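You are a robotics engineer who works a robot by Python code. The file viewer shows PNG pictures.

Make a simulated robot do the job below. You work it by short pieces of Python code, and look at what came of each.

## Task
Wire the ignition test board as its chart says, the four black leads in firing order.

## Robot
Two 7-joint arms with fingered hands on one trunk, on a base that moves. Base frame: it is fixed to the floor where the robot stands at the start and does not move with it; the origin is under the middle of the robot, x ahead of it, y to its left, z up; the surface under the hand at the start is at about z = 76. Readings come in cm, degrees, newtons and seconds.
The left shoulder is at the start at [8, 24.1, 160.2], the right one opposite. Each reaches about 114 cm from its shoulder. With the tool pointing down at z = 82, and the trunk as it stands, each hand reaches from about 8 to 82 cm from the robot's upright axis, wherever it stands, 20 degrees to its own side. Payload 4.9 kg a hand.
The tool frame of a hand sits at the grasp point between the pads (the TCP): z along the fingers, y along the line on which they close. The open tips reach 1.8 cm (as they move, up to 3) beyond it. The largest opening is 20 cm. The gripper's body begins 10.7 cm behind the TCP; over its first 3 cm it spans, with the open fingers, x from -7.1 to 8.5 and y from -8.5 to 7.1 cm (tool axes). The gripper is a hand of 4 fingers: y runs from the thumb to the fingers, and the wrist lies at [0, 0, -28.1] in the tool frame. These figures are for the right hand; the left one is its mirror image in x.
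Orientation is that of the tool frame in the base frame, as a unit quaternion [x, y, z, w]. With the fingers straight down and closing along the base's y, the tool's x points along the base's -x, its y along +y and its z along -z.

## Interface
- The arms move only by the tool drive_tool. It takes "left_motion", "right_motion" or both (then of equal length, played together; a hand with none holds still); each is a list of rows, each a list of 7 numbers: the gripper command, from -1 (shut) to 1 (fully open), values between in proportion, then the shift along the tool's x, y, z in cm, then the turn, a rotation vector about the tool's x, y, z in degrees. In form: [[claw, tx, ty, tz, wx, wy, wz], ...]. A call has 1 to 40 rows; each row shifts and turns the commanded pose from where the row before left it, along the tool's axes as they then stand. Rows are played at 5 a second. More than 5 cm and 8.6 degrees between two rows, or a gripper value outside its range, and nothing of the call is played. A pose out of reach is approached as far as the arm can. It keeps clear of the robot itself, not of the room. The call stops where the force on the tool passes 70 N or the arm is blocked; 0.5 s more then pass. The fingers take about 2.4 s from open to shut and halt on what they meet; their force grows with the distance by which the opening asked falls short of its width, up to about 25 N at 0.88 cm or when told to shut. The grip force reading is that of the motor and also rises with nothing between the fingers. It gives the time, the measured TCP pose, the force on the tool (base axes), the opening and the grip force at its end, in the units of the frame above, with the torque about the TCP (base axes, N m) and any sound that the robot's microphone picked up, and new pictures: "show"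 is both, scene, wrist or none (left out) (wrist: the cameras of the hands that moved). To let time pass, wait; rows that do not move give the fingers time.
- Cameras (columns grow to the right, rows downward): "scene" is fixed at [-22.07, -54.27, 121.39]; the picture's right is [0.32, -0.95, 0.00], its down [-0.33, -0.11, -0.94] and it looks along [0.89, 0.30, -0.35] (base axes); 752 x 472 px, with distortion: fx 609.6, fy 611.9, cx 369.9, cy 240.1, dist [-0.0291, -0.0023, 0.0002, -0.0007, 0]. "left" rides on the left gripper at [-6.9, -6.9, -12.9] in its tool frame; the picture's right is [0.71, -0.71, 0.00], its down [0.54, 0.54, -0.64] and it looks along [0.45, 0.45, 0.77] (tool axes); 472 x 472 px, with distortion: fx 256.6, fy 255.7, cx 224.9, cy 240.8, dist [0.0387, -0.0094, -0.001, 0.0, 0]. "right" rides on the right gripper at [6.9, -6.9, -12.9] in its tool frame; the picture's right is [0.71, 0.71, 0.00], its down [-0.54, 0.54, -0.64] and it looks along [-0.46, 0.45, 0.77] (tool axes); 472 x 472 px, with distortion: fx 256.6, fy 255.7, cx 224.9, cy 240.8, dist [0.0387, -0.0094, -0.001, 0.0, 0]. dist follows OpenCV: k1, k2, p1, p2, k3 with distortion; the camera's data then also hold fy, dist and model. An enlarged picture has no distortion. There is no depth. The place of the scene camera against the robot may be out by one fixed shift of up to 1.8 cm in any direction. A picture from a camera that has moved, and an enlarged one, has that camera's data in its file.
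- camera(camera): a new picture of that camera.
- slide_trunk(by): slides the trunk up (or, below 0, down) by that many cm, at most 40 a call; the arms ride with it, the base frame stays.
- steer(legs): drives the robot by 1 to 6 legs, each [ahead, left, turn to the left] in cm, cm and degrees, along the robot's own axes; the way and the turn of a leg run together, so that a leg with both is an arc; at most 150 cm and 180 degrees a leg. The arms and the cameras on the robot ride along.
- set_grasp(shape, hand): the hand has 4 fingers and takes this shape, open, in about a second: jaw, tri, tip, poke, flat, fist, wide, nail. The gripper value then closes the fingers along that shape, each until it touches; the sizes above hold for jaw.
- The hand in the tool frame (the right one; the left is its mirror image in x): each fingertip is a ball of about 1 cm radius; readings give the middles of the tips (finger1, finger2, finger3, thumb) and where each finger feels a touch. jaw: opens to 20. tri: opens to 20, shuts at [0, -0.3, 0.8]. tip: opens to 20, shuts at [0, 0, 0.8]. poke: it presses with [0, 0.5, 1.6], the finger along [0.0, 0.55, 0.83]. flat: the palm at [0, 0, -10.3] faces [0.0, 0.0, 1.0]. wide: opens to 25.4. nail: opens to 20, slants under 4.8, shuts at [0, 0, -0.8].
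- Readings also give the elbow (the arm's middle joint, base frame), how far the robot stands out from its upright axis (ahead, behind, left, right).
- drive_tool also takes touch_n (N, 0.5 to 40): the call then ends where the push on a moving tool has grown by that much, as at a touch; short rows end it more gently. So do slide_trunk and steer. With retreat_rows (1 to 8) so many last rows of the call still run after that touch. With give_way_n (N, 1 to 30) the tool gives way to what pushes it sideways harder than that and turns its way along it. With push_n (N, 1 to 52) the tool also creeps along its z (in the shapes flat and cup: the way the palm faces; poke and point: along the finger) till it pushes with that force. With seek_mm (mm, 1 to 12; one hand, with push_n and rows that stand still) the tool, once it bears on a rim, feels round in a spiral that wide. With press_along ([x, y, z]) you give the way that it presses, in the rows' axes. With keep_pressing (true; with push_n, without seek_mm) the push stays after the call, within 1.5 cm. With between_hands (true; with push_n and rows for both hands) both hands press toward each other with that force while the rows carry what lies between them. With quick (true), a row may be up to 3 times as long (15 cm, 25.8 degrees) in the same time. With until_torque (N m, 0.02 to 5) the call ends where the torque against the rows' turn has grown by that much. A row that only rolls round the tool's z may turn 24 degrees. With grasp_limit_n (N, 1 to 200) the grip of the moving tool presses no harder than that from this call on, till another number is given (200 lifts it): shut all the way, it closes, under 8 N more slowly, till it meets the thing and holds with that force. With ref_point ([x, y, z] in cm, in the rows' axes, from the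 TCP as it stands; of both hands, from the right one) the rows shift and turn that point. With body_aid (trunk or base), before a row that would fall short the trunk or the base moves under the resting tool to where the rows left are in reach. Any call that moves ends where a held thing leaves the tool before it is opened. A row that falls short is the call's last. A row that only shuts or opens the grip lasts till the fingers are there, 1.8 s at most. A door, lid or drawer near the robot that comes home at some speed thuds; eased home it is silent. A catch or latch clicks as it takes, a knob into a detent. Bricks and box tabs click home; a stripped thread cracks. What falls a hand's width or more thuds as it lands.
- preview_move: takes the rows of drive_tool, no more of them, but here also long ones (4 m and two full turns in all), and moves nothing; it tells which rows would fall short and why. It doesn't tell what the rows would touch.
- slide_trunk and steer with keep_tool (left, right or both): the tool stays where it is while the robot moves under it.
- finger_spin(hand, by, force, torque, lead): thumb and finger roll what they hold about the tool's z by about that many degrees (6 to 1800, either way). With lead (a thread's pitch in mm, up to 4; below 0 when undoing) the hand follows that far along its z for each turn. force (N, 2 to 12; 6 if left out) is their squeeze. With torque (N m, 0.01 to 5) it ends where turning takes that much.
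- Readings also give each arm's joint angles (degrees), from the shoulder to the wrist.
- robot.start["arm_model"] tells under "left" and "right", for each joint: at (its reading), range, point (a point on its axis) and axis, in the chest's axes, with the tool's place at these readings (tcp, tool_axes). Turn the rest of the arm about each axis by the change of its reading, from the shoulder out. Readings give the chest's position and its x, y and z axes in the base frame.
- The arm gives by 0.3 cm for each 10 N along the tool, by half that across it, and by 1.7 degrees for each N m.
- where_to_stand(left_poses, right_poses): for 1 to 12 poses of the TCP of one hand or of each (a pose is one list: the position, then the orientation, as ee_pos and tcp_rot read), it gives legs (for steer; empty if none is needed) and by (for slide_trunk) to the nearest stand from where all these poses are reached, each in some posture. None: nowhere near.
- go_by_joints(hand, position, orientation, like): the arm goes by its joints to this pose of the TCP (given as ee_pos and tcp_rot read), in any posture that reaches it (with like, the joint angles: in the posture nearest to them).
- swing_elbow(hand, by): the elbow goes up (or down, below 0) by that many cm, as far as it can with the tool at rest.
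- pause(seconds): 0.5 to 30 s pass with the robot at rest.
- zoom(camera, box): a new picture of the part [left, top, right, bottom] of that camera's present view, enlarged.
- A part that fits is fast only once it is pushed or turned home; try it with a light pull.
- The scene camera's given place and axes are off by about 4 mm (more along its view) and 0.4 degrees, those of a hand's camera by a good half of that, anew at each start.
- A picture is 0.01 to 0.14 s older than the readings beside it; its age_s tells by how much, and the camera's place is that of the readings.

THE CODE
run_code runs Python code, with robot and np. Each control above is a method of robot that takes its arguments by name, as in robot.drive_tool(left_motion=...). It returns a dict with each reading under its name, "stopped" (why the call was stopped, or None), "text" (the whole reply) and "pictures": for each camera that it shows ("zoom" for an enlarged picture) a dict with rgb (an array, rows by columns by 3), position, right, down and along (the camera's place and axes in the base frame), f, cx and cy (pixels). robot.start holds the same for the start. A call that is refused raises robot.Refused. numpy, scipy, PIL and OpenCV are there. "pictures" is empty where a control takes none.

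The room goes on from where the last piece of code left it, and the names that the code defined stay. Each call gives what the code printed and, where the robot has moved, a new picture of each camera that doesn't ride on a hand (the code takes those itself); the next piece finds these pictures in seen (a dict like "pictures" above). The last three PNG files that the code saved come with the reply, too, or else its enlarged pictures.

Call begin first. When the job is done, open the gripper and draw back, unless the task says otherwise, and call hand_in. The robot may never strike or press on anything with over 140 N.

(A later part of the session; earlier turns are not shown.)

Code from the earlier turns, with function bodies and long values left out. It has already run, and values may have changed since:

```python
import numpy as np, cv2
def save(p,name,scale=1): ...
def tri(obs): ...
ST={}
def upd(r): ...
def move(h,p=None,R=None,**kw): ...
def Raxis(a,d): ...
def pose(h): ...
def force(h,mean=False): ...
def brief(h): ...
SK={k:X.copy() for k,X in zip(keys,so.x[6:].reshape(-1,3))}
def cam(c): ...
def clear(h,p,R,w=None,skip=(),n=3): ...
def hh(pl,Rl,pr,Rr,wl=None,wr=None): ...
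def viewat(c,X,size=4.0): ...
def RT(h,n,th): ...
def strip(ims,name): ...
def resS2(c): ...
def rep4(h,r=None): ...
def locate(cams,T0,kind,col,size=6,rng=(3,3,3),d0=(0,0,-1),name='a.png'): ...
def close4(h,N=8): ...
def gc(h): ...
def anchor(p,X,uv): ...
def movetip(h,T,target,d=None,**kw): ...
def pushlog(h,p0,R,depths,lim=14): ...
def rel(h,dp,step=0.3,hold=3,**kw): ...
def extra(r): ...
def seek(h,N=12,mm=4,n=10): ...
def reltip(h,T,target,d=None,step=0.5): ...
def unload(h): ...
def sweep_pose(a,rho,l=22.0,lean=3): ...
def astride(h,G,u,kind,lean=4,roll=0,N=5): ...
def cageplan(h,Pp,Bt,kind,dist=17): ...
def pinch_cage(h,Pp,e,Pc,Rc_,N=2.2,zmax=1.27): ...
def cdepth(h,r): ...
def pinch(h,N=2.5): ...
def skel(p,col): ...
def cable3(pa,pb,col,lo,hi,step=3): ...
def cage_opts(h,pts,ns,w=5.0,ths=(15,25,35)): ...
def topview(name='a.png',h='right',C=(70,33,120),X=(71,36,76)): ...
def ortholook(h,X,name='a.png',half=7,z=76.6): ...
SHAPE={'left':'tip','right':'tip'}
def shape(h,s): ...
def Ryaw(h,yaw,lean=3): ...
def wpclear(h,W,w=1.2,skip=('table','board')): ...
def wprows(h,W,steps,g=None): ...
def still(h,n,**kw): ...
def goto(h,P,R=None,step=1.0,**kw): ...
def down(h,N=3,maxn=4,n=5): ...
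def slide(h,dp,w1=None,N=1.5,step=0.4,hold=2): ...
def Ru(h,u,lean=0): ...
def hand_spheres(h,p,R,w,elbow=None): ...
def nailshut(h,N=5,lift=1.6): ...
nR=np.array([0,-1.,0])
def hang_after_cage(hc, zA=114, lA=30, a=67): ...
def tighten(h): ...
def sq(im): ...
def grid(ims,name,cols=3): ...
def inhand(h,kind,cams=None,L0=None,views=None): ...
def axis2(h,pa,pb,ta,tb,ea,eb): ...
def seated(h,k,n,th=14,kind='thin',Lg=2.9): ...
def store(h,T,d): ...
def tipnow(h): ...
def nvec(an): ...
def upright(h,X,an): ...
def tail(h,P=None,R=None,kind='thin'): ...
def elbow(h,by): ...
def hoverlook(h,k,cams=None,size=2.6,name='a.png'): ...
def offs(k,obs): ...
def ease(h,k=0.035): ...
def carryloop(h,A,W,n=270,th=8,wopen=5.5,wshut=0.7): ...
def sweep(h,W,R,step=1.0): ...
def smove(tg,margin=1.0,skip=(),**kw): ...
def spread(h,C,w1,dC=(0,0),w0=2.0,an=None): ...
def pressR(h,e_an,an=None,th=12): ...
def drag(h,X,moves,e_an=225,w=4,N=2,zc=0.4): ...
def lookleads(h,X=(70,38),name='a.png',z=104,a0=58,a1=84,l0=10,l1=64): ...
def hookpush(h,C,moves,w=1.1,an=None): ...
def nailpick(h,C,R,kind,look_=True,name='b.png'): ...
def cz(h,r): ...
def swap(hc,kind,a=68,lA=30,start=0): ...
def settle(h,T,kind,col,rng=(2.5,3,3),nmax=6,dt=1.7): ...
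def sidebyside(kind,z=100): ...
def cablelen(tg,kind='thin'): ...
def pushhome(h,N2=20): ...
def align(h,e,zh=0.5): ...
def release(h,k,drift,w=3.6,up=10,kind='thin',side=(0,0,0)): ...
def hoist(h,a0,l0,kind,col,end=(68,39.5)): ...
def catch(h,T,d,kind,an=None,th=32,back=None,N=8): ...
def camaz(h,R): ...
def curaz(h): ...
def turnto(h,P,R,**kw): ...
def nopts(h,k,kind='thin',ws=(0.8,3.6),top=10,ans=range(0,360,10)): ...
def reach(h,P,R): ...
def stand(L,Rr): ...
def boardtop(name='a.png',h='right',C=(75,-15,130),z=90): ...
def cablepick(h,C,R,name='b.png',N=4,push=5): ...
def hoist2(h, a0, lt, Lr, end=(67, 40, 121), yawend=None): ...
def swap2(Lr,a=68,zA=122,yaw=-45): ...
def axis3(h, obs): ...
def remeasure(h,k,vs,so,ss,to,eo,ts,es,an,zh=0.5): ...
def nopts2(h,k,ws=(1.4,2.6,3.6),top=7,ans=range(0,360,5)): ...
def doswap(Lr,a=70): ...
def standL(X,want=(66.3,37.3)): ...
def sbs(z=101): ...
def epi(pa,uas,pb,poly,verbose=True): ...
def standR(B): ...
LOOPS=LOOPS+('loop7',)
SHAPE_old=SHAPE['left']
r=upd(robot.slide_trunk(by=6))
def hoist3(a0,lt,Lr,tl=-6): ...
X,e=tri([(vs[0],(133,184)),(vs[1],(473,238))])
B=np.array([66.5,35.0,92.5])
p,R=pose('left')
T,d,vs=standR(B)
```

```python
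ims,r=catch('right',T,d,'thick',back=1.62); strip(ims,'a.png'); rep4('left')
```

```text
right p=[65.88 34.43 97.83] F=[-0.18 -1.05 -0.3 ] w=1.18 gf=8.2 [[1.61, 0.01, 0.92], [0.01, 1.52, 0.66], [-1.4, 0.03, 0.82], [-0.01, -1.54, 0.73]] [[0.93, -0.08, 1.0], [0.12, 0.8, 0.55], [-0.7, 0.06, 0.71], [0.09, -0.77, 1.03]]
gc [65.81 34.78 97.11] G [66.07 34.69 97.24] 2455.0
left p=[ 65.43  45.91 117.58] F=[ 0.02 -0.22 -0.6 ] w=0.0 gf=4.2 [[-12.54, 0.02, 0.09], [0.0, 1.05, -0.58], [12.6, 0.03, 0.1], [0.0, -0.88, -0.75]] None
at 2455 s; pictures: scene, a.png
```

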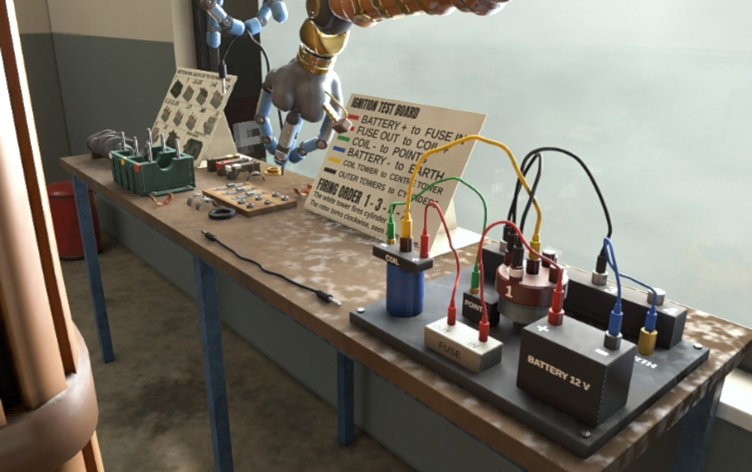

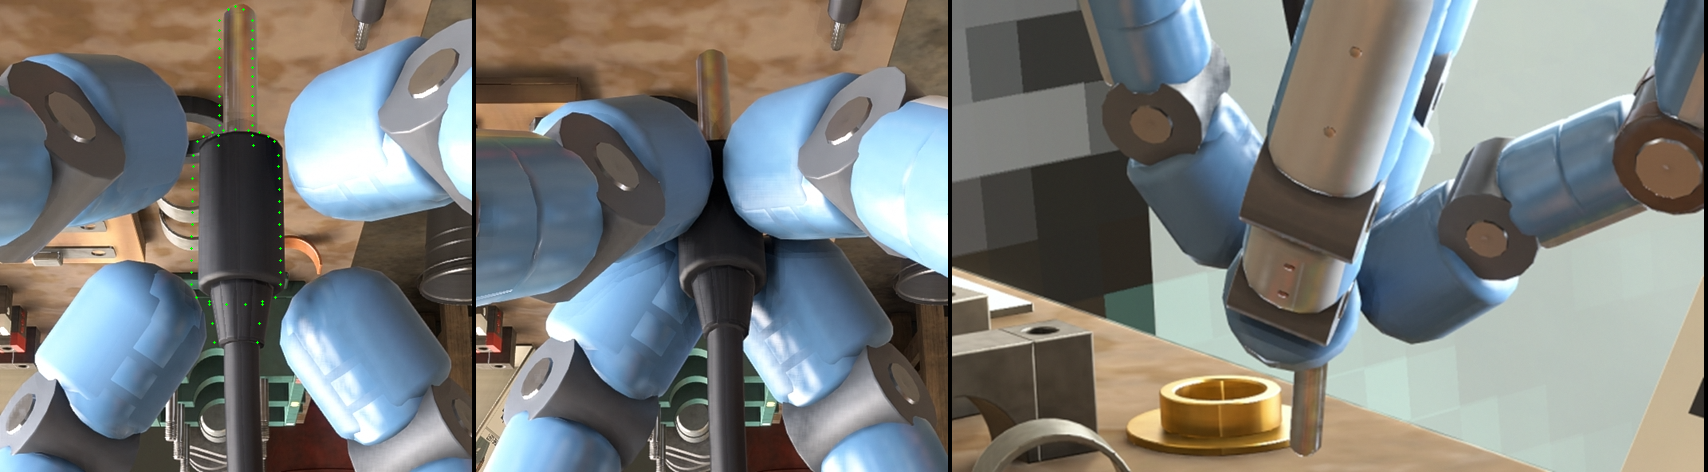

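```python
v=doswap(23.4,a=71); strip(v,'b.png')
```

```text
(3.87, 'right loop3 f=1.00') 6.357082889104763 20.485796445342324
(2.05, 'hands f=0.30') 9.757954445492322 19.34472537928621
(-1.43, 'hands f=0.40') 7.976849339861481 19.896230798822177
right p=[ 71.05  30.19 122.03] F=[ 0.64 -0.67 -1.7 ] w=1.25 gf=8.0 [[1.72, 0.01, 0.84], [0.1, 1.55, 0.67], [-1.31, -0.02, 0.83], [-0.05, -1.5, 0.8]] [[0.85, -0.1, 0.91], [0.08, 0.82, 0.55], [-0.6, 0.07, 0.76], [0.29, -0.72, 0.95]]
at 2473 s; pictures: scene, b.png
```

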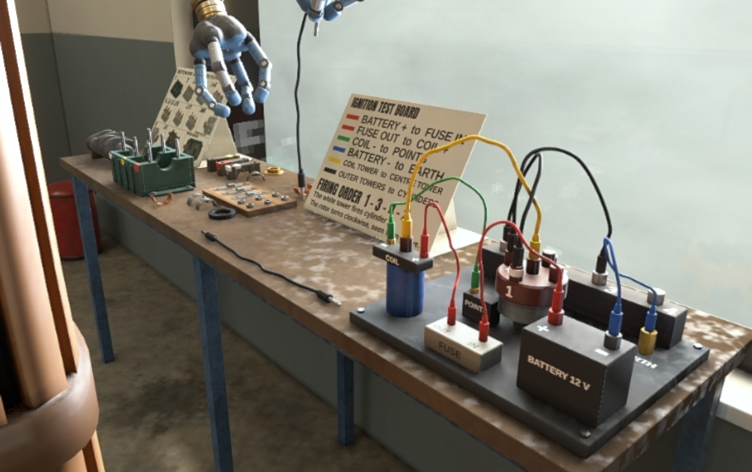

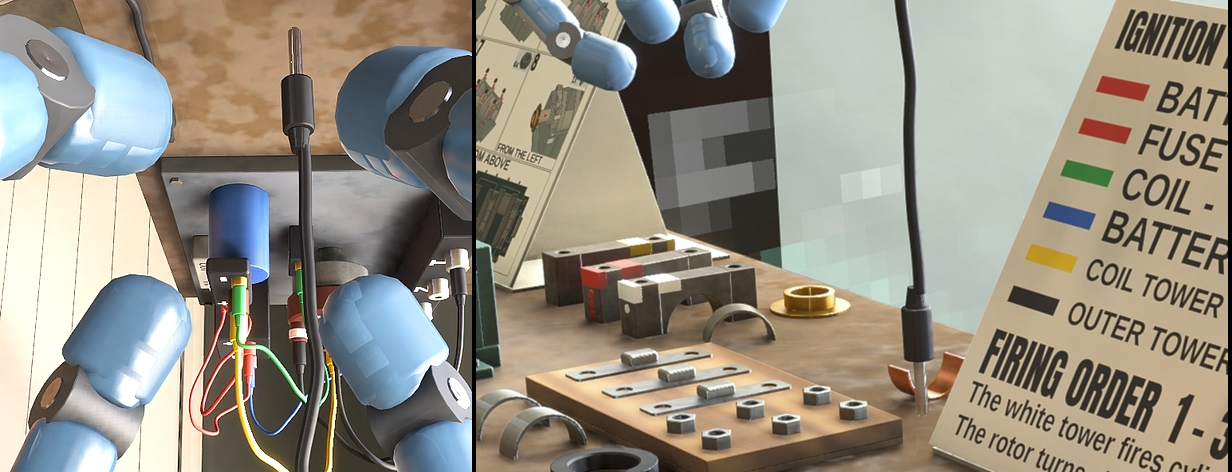

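```python
X,e=tri([(v[0],(297,78)),(v[1],(443,360))]); print(X,e)
G=gc('right'); strip([cam('right'),viewat('left',G+[0,2,0],9),viewat('scene',G+[0,2,-3],7)],'a.png')
```

```text
[71.46 39.05 88.74] [0.64 0.64]
at 2478 s; pictures: a.png
```

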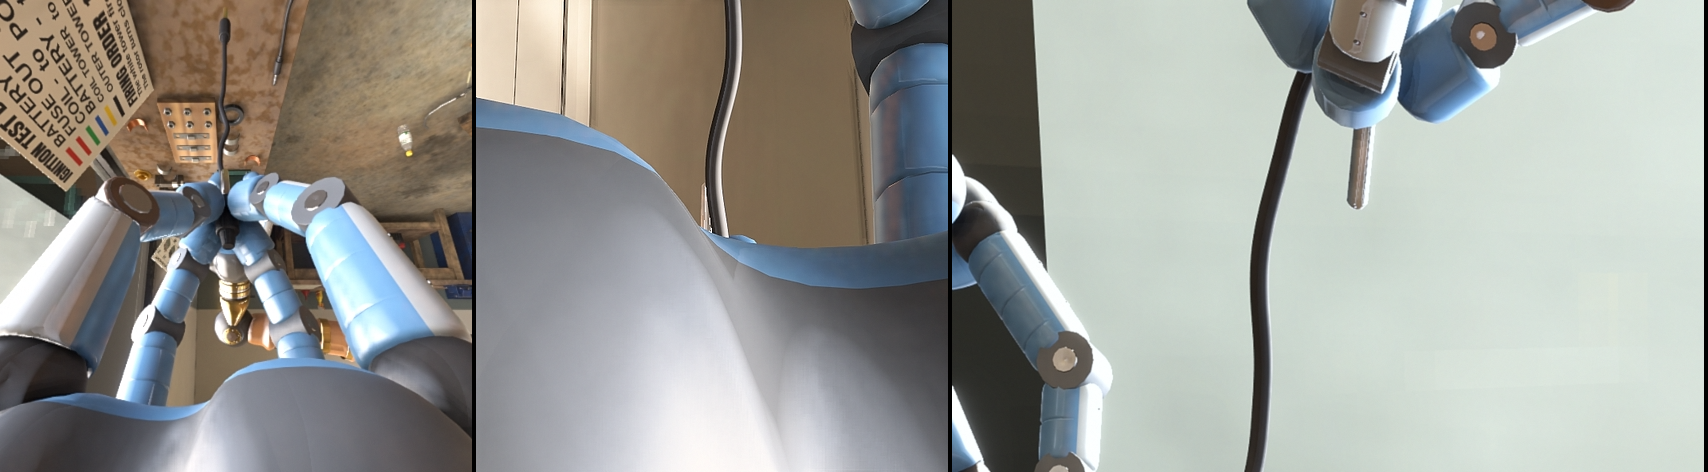

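```python
p,R=pose('right'); smove({'right':(p+[-2,1,5],R)},step=0.5,verbose=False)
upd(robot.pause(seconds=2))
v=[viewat(c,[69,36,93],10) for c in('left','scene')]; strip(v,'b.png'); rep4('right')
```

```text
right p=[ 69.32  30.96 126.98] F=[ 0.39  0.12 -1.2 ] w=1.26 gf=7.9 [[1.59, -0.02, 0.76], [0.1, 1.55, 0.67], [-1.31, -0.02, 0.83], [-0.05, -1.5, 0.8]] None
at 2484 s; pictures: scene, b.png
```

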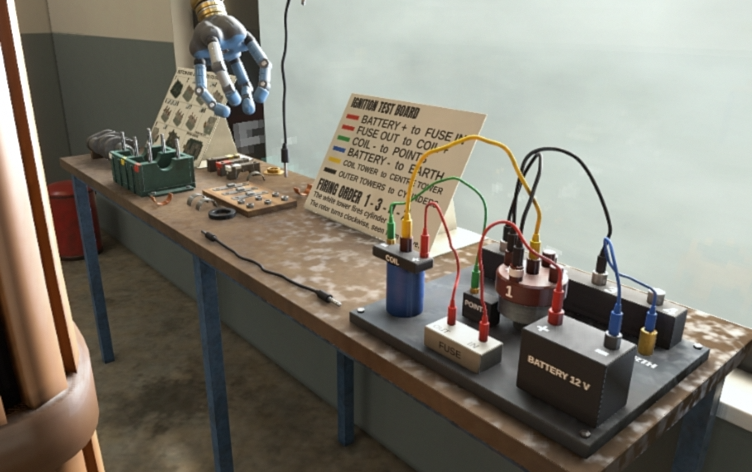

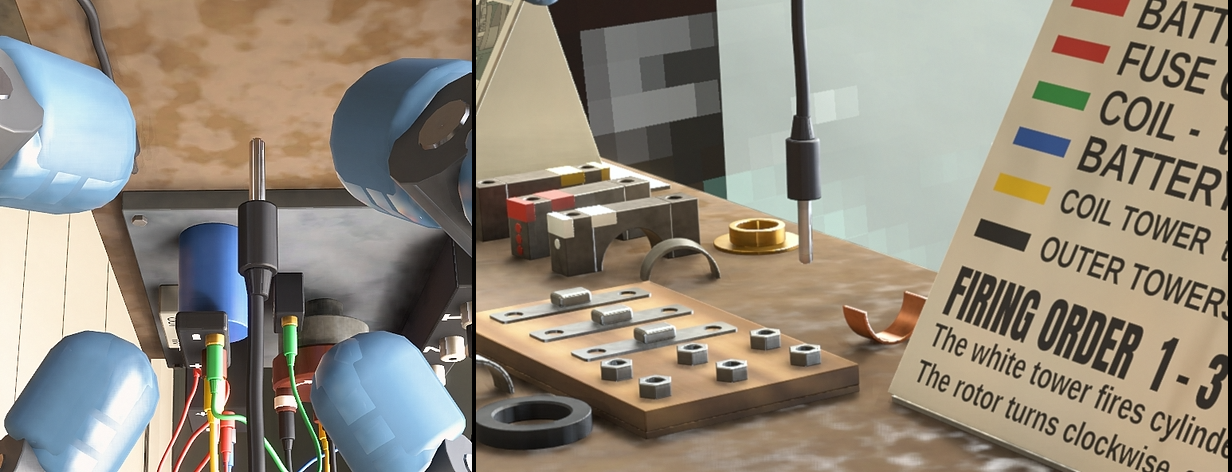

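```python
X,e=tri([(v[0],(258,206)),(v[1],(328,199))]); print(X,e)
T,d,vs=standL(X,want=X[:2])
```

```text
[69.67 40.6  93.84] [0.19 0.19]
plug [69.3  39.98 91.12] [-0.06 -0.07 -1.  ] 0.85 [0.22, 0.49]
plug [69.34 39.87 90.94] [-0.01 -0.04 -1.  ] 0.85 [0.44, 0.35]
plug [69.55 40.04 91.07] [-0.03 -0.06 -1.  ] 0.88 [0.35, 0.45]
plug [69.57 39.97 91.09] [-0.03 -0.05 -1.  ] 0.92 [0.33, 0.49]
at 2497 s; pictures: scene, a.png
```

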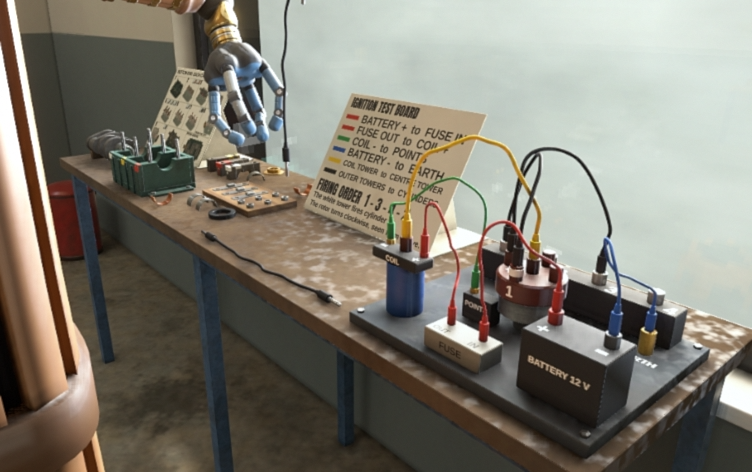

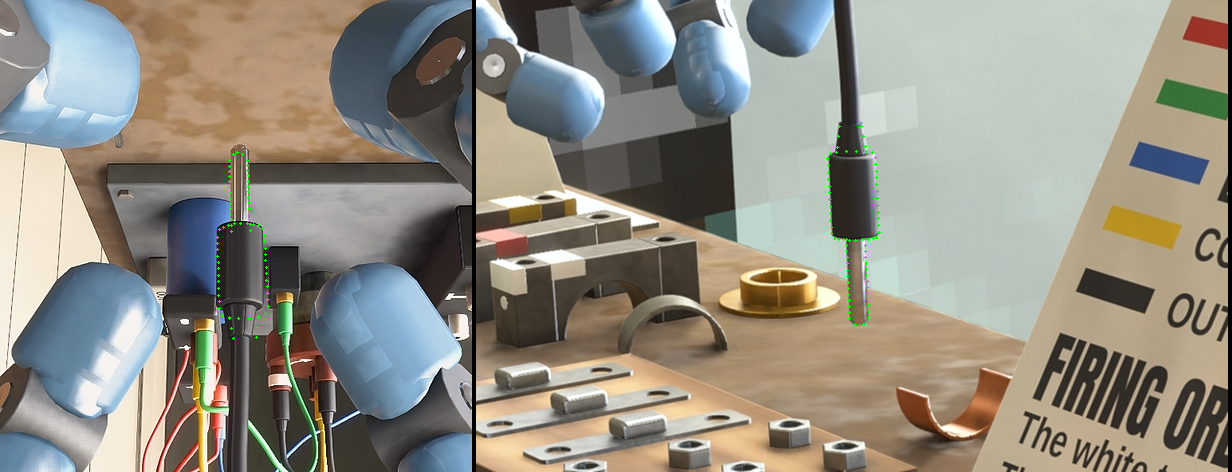

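```python
ims,r=catch('left',T,d,'thick',back=1.7); strip(ims,'b.png'); rep4('right')
t=r.get('left_touch')
if t and all(x is not None for x in t) and ST['left_grip_width']>1.0: V=sbs(); save(viewat('scene',[67,31,104],14),'c.png')
```

```text
left p=[69.82 40.51 96.44] F=[-0.12 -0.19  0.6 ] w=1.03 gf=8.2 [[-1.69, 0.01, 0.81], [-0.05, 1.43, 0.92], [1.42, 0.0, 0.68], [-0.03, -1.52, 0.81]] [[-0.95, -0.09, 1.0], [-0.01, 0.63, 0.78], [0.66, 0.06, 0.5], [-0.16, -0.9, 1.0]]
gc [69.76 40.19 95.69] G [69.72 40.22 95.69] 2502.4
right p=[ 69.22  30.83 127.07] F=[ 0.   0.  -0.4] w=1.26 gf=8.7 [[1.59, -0.02, 0.76], [0.1, 1.55, 0.67], [-1.31, -0.02, 0.83], [-0.05, -1.5, 0.8]] None
right p=[ 66.72  24.09 103.84] F=[ 0.24 -0.2  -0.8 ] w=1.27 gf=24.9 [[1.65, -0.02, 0.81], [0.16, 1.43, 0.55], [-1.17, -0.15, 0.7], [-0.03, -1.44, 0.58]] [[0.86, -0.08, 0.81], [0.14, 0.81, 0.53], [-0.63, 0.07, 0.59], [0.09, -0.79, 0.79]]
left p=[66.68 40.79 98.03] F=[ 0.03  0.72 -0.3 ] w=1.03 gf=24.8 [[-1.51, 0.02, 0.68], [0.01, 1.29, 0.75], [1.26, -0.04, 0.71], [-0.04, -1.41, 0.76]] [[-0.88, -0.11, 0.8], [0.01, 0.72, 0.7], [0.76, 0.03, 0.53], [-0.12, -0.79, 0.92]]
right [ 65.91  21.03 100.31]
right p=[ 66.05  20.92 101.12] F=[ 0.   -0.58 -0.6 ] w=1.27 gf=25.4 [[1.65, -0.02, 0.81], [0.16, 1.43, 0.55], [-1.25, 0.03, 0.69], [-0.03, -1.44, 0.58]] None
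left [ 68.09  41.05 100.15]
left p=[ 68.14  41.17 100.95] F=[ 0.07  0.27 -0.2 ] w=1.01 gf=25.0 [[-1.51, 0.02, 0.68], [0.01, 1.29, 0.75], [1.26, -0.04, 0.71], [-0.04, -1.41, 0.76]] None
at 2511 s; pictures: scene, b.png, a.png, c.png
```

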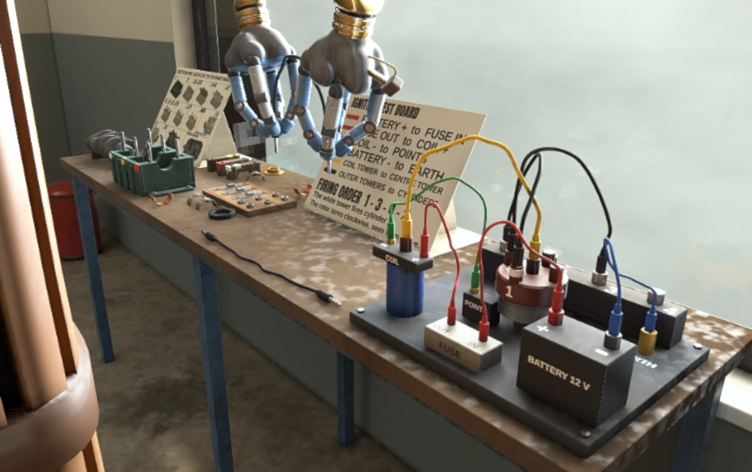

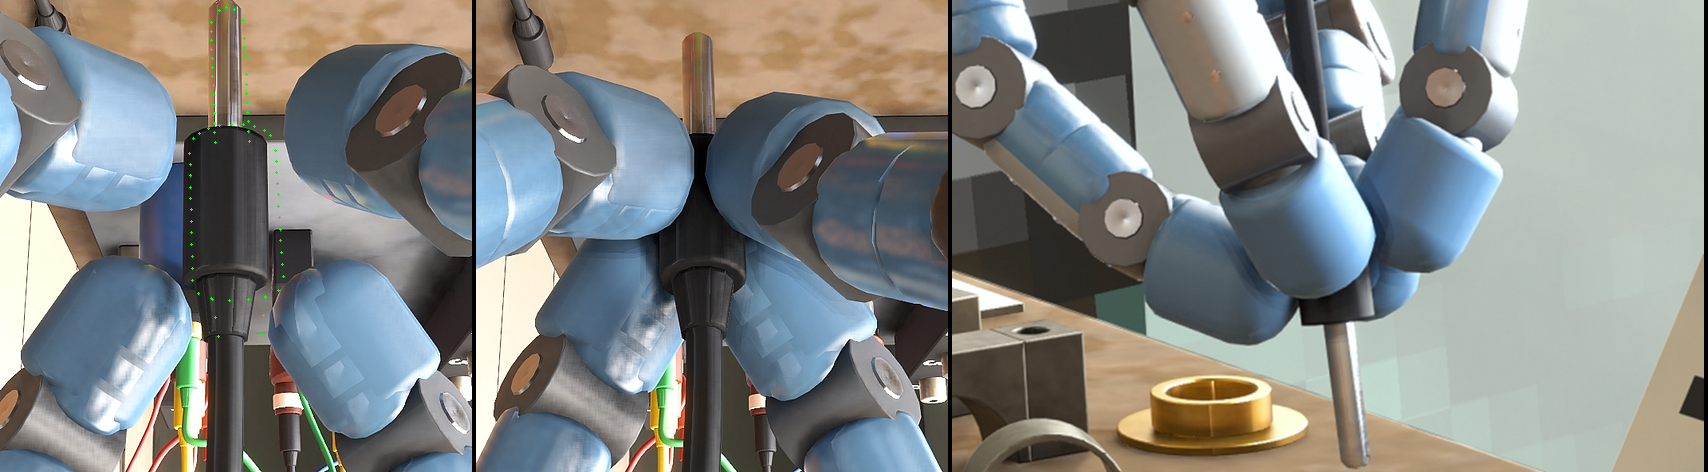

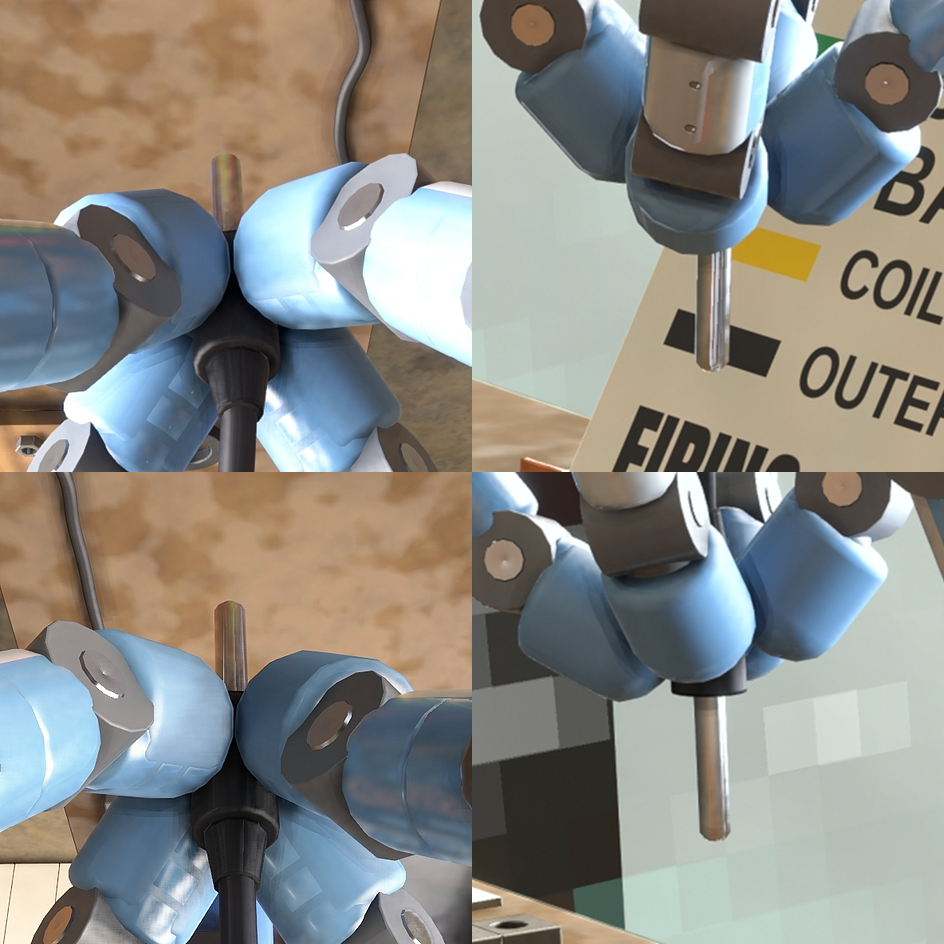

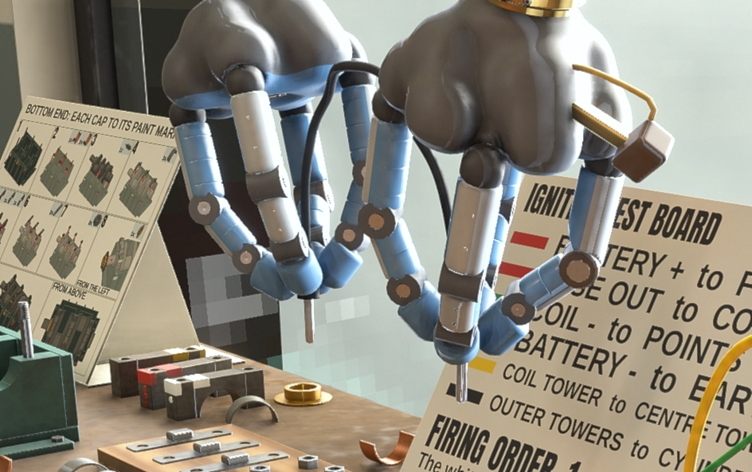

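```python
Tr,dr=axis3('right',[(V['right'][0],(226,160),(239,405)),(V['right'][1],(381,367),(380,254))])
Tl,dl=axis3('left',[(V['left'][0],(229,134),(237,404)),(V['left'][1],(383,364),(377,226))])
store('right',Tr,dr); store('left',Tl,dl)
S1=np.array(SK['tB']); S2=np.array(SK['c4'])
nopts2('left','tB')
for Lp,Rp in(([80.5,-15.5,108],[76,-33,108]),([80.5,-15.5,91],[76,-33,101]),(S1+[0,0,1.3],[76,-30,101]),(S1-[0,0,2.9],[76,-30,100])):
    tg={'left':upright('left',Lp,0),'right':upright('right',Rp,290)}
    print(hh(*(tg['left']+tg['right'])),cablelen(tg,'thick'),reach('right',*tg['right']),clear('left',*tg['left'],1.4,skip=LOOPS+('tB',),n=2),clear('right',*tg['right'],1.4,n=2))
print(reach('right',*upright('right',S2-[0,0,2.9],300)))
```

```text
right tip [66.12 21.5  96.  ] [0.09 0.09] d [ 0.03  0.06 -1.  ] tip-gc [ 0.21  0.47 -4.31]
left tip [68.01 41.   95.75] [0.04 0.04] d [-0.02 -0.02 -1.  ] tip-gc [-0.08 -0.05 -4.39]
right TIP [ 0.65 -0.79  5.05] AX [ 0.15 -0.2   0.97]
left TIP [-1.11 -0.92  5.  ] AX [-0.22 -0.19  0.96]
left tB [(0, [0.82, 0.52, 0.2], 'plug_tL'), (5, [0.77, 0.49, 0.16], 'plug_tL'), (10, [0.69, 0.48, 0.19], 'plug_tC'), (265, [0.7, 0.57, 0.27], 'plug_tC'), (270, [0.73, 0.58, 0.28], 'plug_tL'), (350, [0.65, 0.45, 0.35], 'plug_tC'), (355, [0.83, 0.61, 0.3], 'plug_tL')]
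7.778846639289542 18.1 ([], 0.0) [(15.25, 'window'), (19.3, 'plug_tC')] [(14.48, 'loop4'), (15.42, 'loop7')]
7.02409997395941 20.7 ([], 0.0) [(3.39, 'plug_tC'), (5.5, 'plug_tw')] [(7.76, 'loop4'), (12.57, 'loop7')]
8.403857535379494 22.2 ([], 0.0) [(2.15, 'plug_tC'), (2.73, 'plug_tL')] [(7.06, 'loop4'), (9.84, 'loop7')]
9.485617116297805 24.0 ([], 0.0) [(0.79, 'plug_tL'), (0.98, 'plug_tC')] [(6.06, 'loop4'), (9.43, 'loop7')]
([[7.5, 0.0, 0.0]], -10.0)
at 2511 s; pictures: scene
```

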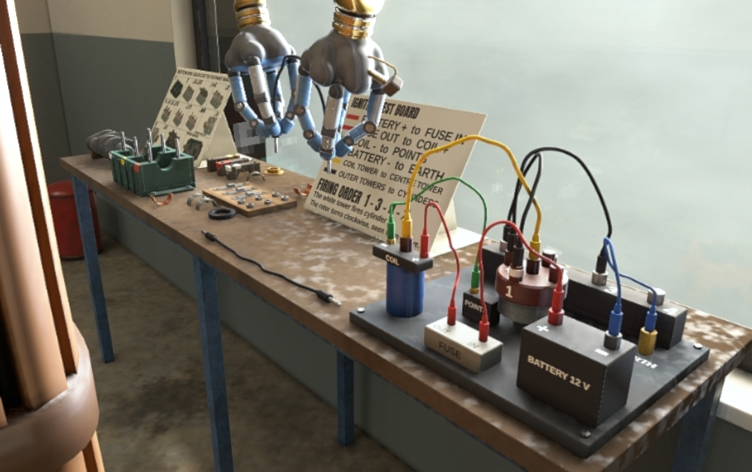

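```python
smove({'right':upright('right',[72,21,109],270),'left':upright('left',[74,39,109],90)},step=2.5,verbose=False)
r=upd(robot.slide_trunk(by=-6,keep_tool='both')); print(r['stopped'],ST['chest position'])
smove({'right':upright('right',[72,-14,109],270),'left':upright('left',[78,3,109],60)},step=2.5,verbose=False)
tg={'right':upright('right',[70,-29,108],250),'left':upright('left',[80.5,-15,108],0)}
print(hh(*(tg['left']+tg['right'])),cablelen(tg,'thick'))
r=smove(tg,step=2.5,verbose=False,hold=1); print(brief('left')); print(brief('right'))
strip([viewat('left',S1+[0,0,3],9),viewat('scene',S1+[-2,-6,14],20),cam('right')],'a.png')
```

```text
None [16.08, -11.73, 150.87]
7.771114974282743 17.5
left p=[ 80.59 -15.01 113.33] F=[-0.17  0.48 -0.5 ] w=1.08 gf=24.8 q=[7.0, 75.3, -84.7, 78.9, 90.7, -96.0, -152.9]
right p=[ 70.17 -29.02 113.04] F=[ 1.36 -0.7   0.3 ] w=1.28 gf=25.0 q=[77.6, 73.6, -97.6, 131.2, 78.4, -81.6, -61.1]
at 2521 s; pictures: scene, a.png
```

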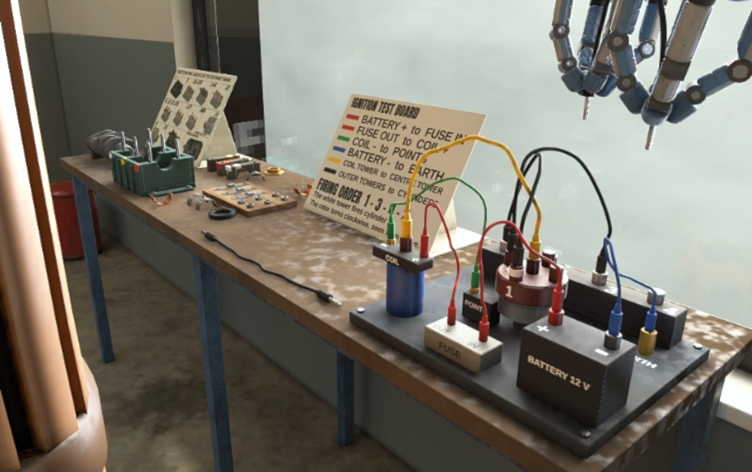

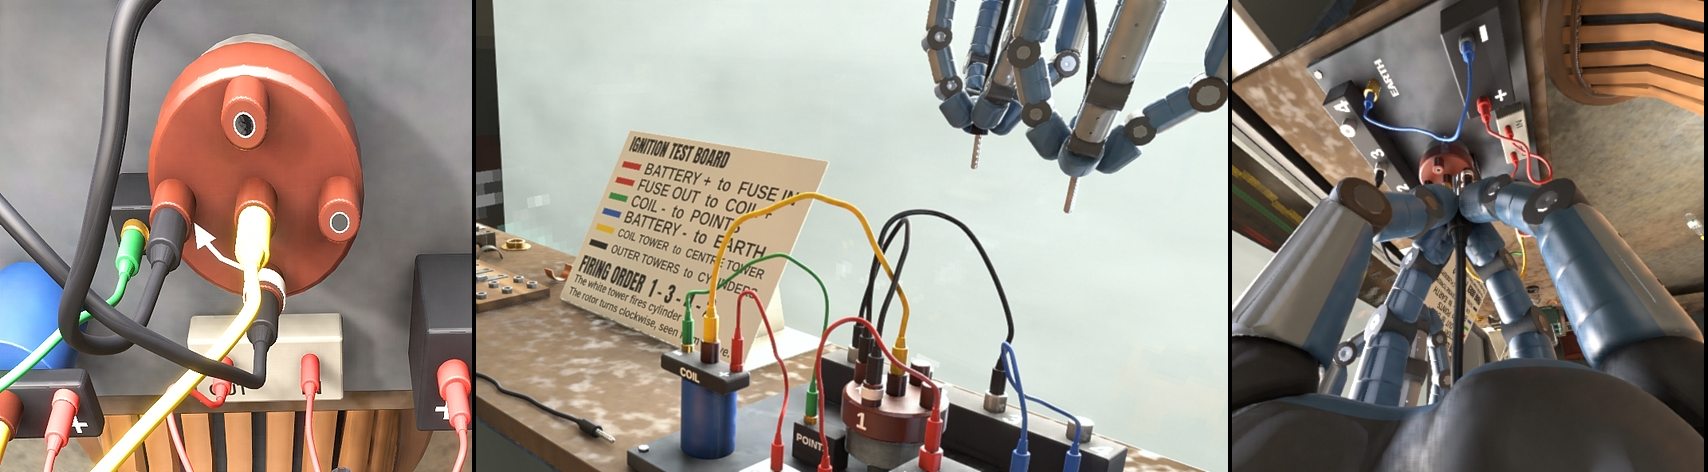

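```python
r=smove({'right':upright('right',[70,-28.5,103],250),'left':upright('left',[80.5,-15,100],0)},step=1.5,verbose=False,skip=LOOPS)
r=smove({'right':upright('right',[70,-27,99.5],250),'left':upright('left',[80.8,-14.5,93],0)},step=0.8,verbose=False,skip=LOOPS,touch_n=5); print(r['stopped'],force('left'),force('right'))
if not r['stopped']:
  for w in(S1+[0,-1.2,2.5],S1+[0,0,1.3]):
    r=smove({'left':upright('left',w,0)},step=0.5,verbose=False,skip=LOOPS+('tB',),margin=0.2,touch_n=4,hold=2); print(r['stopped'],force('left'))
    if r['stopped']: break
rep4('left',r)
vs=hoverlook('left','tB',cams=('left','scene','right')); save(viewat('scene',S1+[-2,-4,10],16),'b.png')
```

```text
None [0.93 0.21 0.2 ] [-0.1 -1.  -0.2]
None [-0.39 -0.12  1.3 ]
None [-1.27 -0.42  1.3 ]
left p=[ 81.23 -11.59  94.98] F=[-1.27 -0.42  1.3 ] w=1.08 gf=24.8 [[-1.51, 0.02, 0.68], [0.01, 1.29, 0.75], [1.26, -0.04, 0.71], [-0.04, -1.41, 0.76]] [[-0.86, 0.03, 0.8], [0.06, 0.69, 0.65], [0.69, 0.09, 0.48], [-0.12, -0.77, 0.78]]
left hole score 166.2 uv [238.07 206.34] at [ 81.14 -11.59  88.6 ] tip-hole [ 0.03 -0.    1.18] tip uv [240.22 268.23]
scene hole score -0.3 uv [364.93 267.95] at [ 81.22 -11.35  88.6 ] tip-hole [-0.05 -0.24  1.18] tip uv [384.7  201.53]
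right hole score 0.9 uv [241.55 208.46] at [ 80.82 -11.91  88.6 ] tip-hole [0.35 0.32 1.18] tip uv [232.54 254.14]
at 2531 s; pictures: scene, a.png, b.png
```

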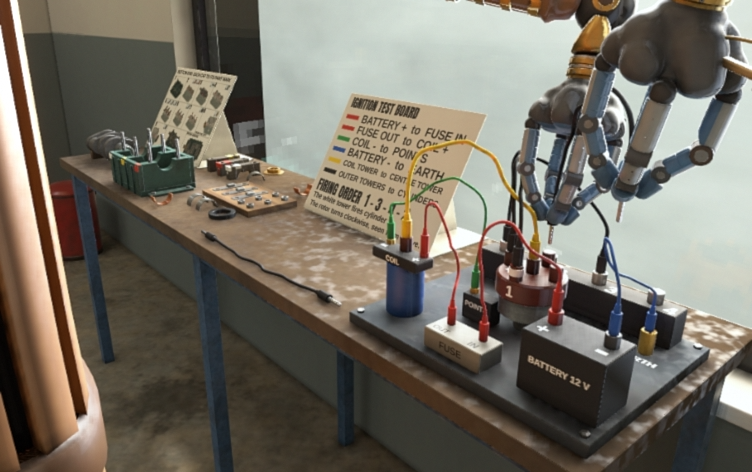

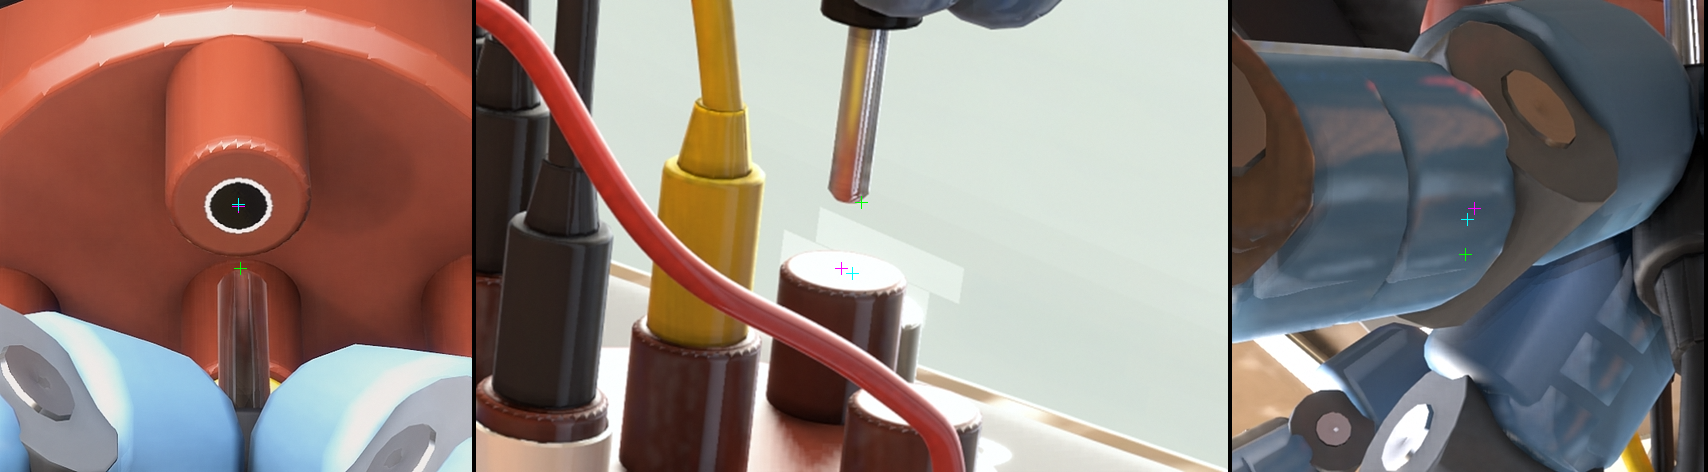

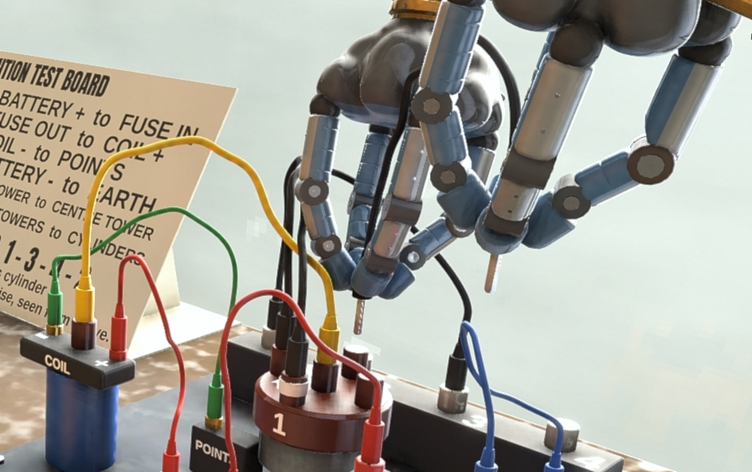

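```python
vs=remeasure('left','tB',vs,(238,206),(367,273),(242,278),(245,405),(372,197),(391,32),0)
```

```text
left tip [ 81.05 -11.48  89.86] [0.02 0.02] d [-0.01 -0.01 -1.  ] tip-gc [-0.07  0.09 -4.31]
tip-socket [-0.07 -0.    1.26]
left TIP [-1.09 -0.73  4.95] AX [-0.21 -0.18  0.96]
tilt 0.8541786606153376
rel [ 0.07  0.   -0.76] got [ 0.04  0.   -0.78] F [ 0.23 -0.86  1.42] 
left hole score 132.7 uv [242.29 221.45] at [ 81.1  -11.53  88.6 ] tip-hole [-0.01  0.06  0.48] tip uv [238.17 248.89]
scene hole score -0.3 uv [379.85 259.31] at [ 80.94 -11.65  88.6 ] tip-hole [0.15 0.18 0.48] tip uv [379.2  224.51]
at 2532 s; pictures: scene, a.png
```

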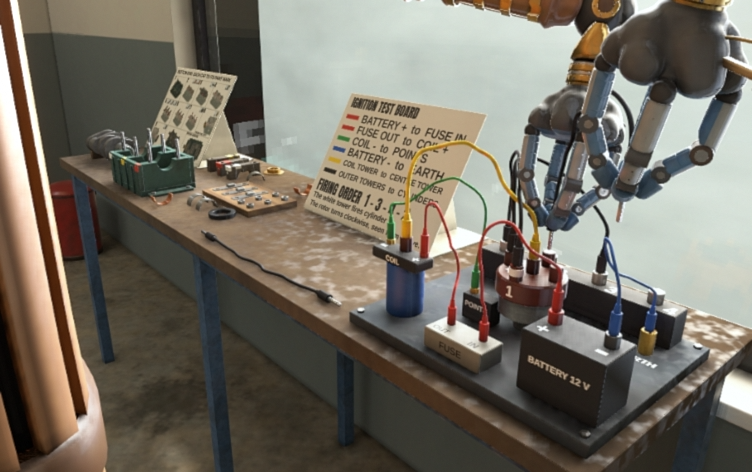

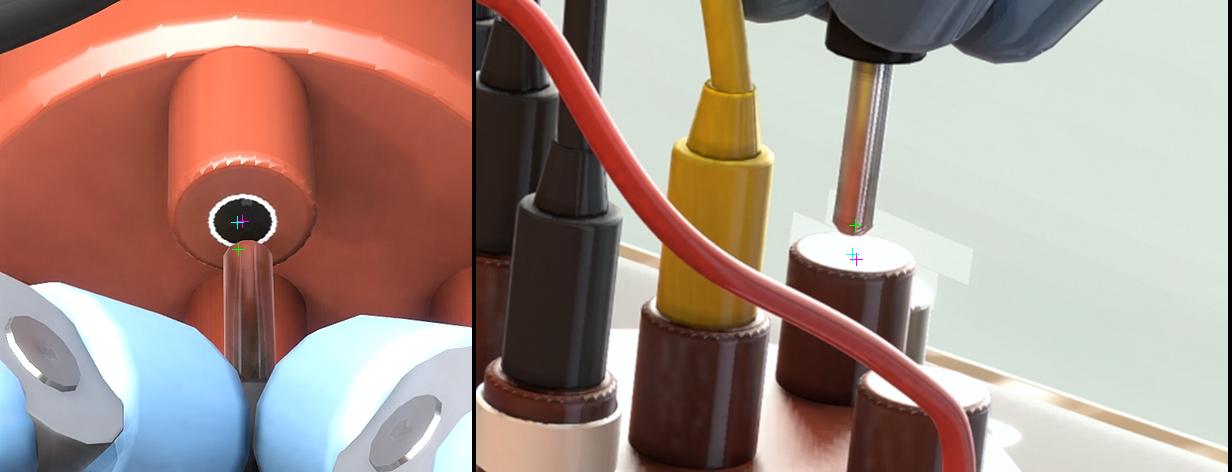

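```python
e=offs('tB',[(vs[0],(242,221),(247,249)),(vs[1],(376,254),(377,230))])
if np.linalg.norm(e[:2])>0.13: align('left',e,0.3)
snap=pushhome('left')
if snap and force('left')[2]<15: seek('left',N=18,mm=0,n=6)
strip([viewat('left',S1+[0,0,1],3.5),viewat('scene',S1+[0,0,1.5],5),viewat('scene',S1+[-2,-4,10],16)],'a.png')
```

```text
tip-socket [-0.08 -0.04  0.42] [0.02 0.02]
seek [ 0.16 -0.04 -1.97] [0.25 0.74 0.4 ] 2537.0 ['the left tool went since the first touch: [0.08, -0.19, -1.51]', 'stopped in row 10 (left hand): it sank and bears again, or is held from two sides; the commanded pose is now the measured one']
seek [ 0.04 -0.1  -0.21] [-3.26  1.53 18.8 ] 2539.4 []
rel [-0.11  0.05  0.  ] got [-0.02  0.02 -0.02] F [-2.06  1.04 16.86] 
[]
seek [-0.03 -0.03 -0.17] [-3.06  0.6  22.3 ] 2542.5 []
rel [-0.11  0.02  0.  ] got [-0.01  0.   -0.01] F [-1.14  1.81 19.38] 
[]
seek [-0.09  0.07 -0.84] [ 0.51  0.89 14.8 ] 2545.8 []
sank 3.22 snap False tip [ 81.05 -11.34  85.87]
left p=[ 81.32 -11.66  90.98] F=[ 0.51  0.89 14.8 ] w=1.08 gf=25.1 [[-1.51, 0.24, 0.73], [0.09, 1.45, 0.87], [1.26, 0.0, 0.58], [0.01, -1.29, 0.7]] [[-0.93, 0.11, 0.83], [0.15, 0.84, 0.66], [0.68, 0.15, 0.55], [-0.11, -0.64, 0.73]]
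at 2546 s; pictures: scene, a.png
```

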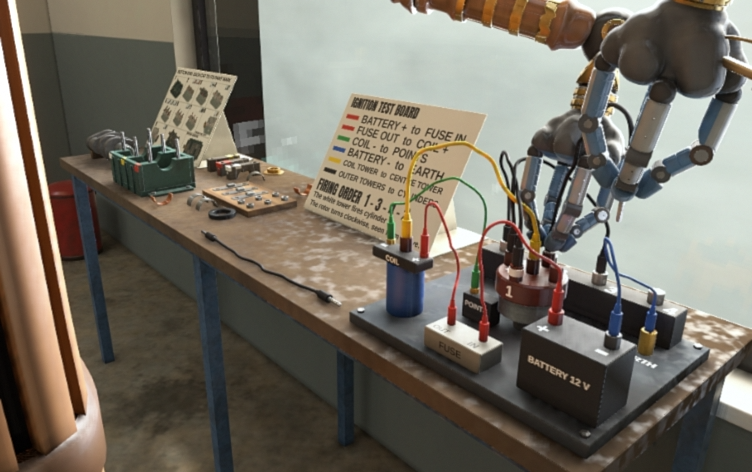

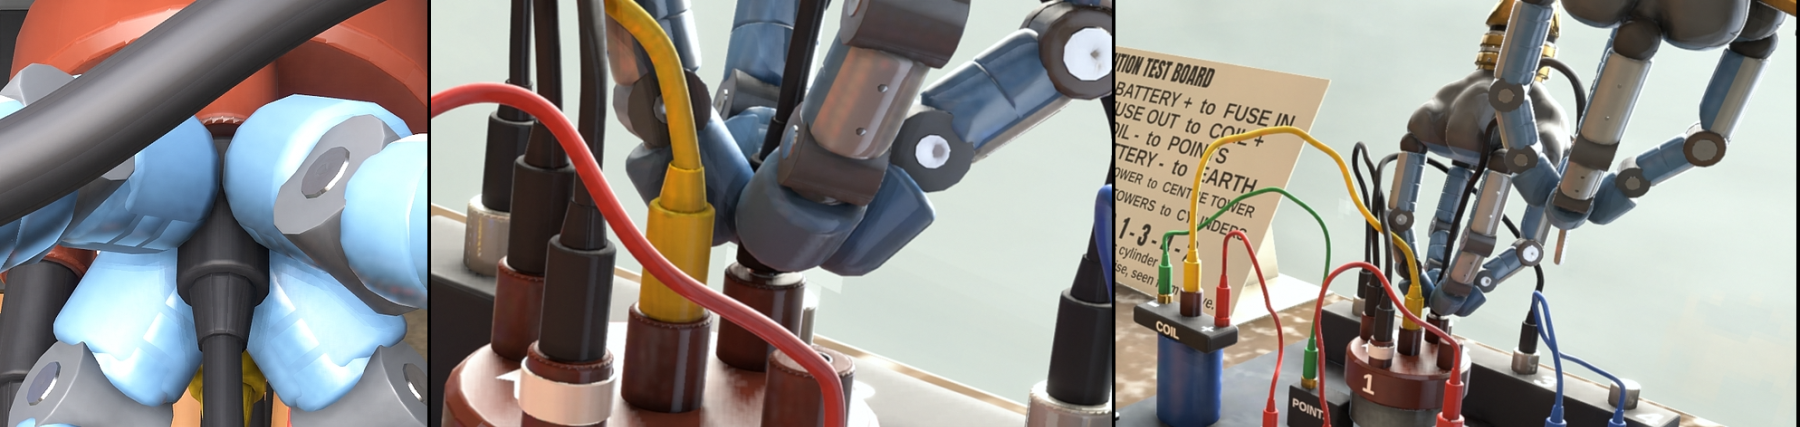

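```python
r=seek('left',N=22,mm=0,n=10); print('snap' in r['text'],tipnow('left')[0])
strip([viewat('left',S1+[0,0,1],3.5),viewat('scene',S1+[0,0,1],3)],'a.png')
```

```text
seek [ 0.02  0.03 -0.32] [-1.27  0.75 22.9 ] 2548.0 ['heard: snap']
True [ 81.06 -11.31  85.55]
at 2548 s; pictures: scene, a.png
```

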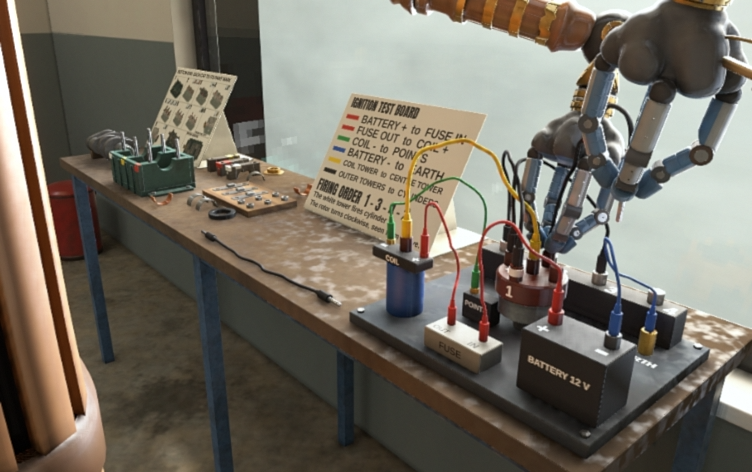

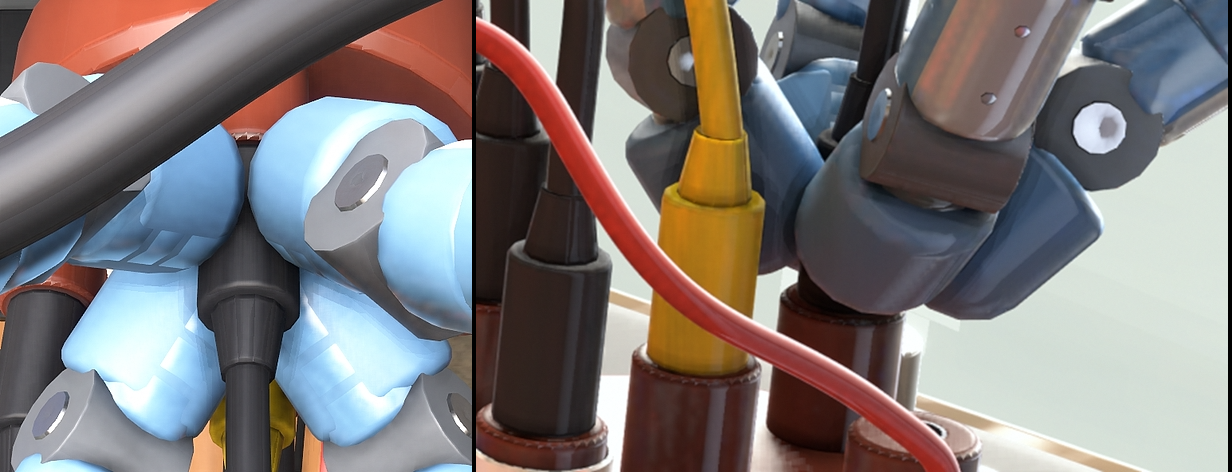

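```python
r=release('left','tB',drift=(4,-1,0),w=2.5,up=11,kind='thick',side=np.array([0.15,0,0])); print(r['stopped'],force('left'))
a=viewat('scene',S1+[-2,-4,10],16)
if not r['stopped']:
    p,R=pose('left'); r=move('left',p+[2,0,10],R,step=1.5,touch_n=4); print(r['stopped'])
strip([viewat('left',S1+[0,0,4],9),viewat('scene',S1+[-2,-4,10],16)],'a.png'); save(a,'b.png')
```

```text
rel [0.  0.  0.6] got [-0.01 -0.01  0.08] F [ 0.59 -0.76  7.75] 
rel [0.   0.   0.21] got [-0.03  0.01  0.01] F [ 3.18 -0.27  4.81] 
rel [0.  0.  0.1] got [ 0.01 -0.01  0.01] F [2.38 1.21 2.32] 
rel [0.15 0.   0.5 ] got [0.06 0.04 0.38] F [-0.57 -2.92 -3.8 ] 
STOPPED stopped in row 3 (left hand): the force on the tool changed by as much as was asked; the commanded pose now lies on the row's line, as far along as the tool got
left p=[ 81.28 -11.87  91.97] F=[-1.   -3.76 -2.  ] w=2.55 gf=0.1 q=[4.3, 62.5, -91.3, 62.9, 80.4, -86.2, -165.9] err=2.49cm 0.2deg
stopped in row 3 (left hand): the force on the tool changed by as much as was asked; the commanded pose now lies on the row's line, as far along as the tool got [-1.   -3.76 -2.  ]
at 2555 s; pictures: scene, a.png, b.png
```

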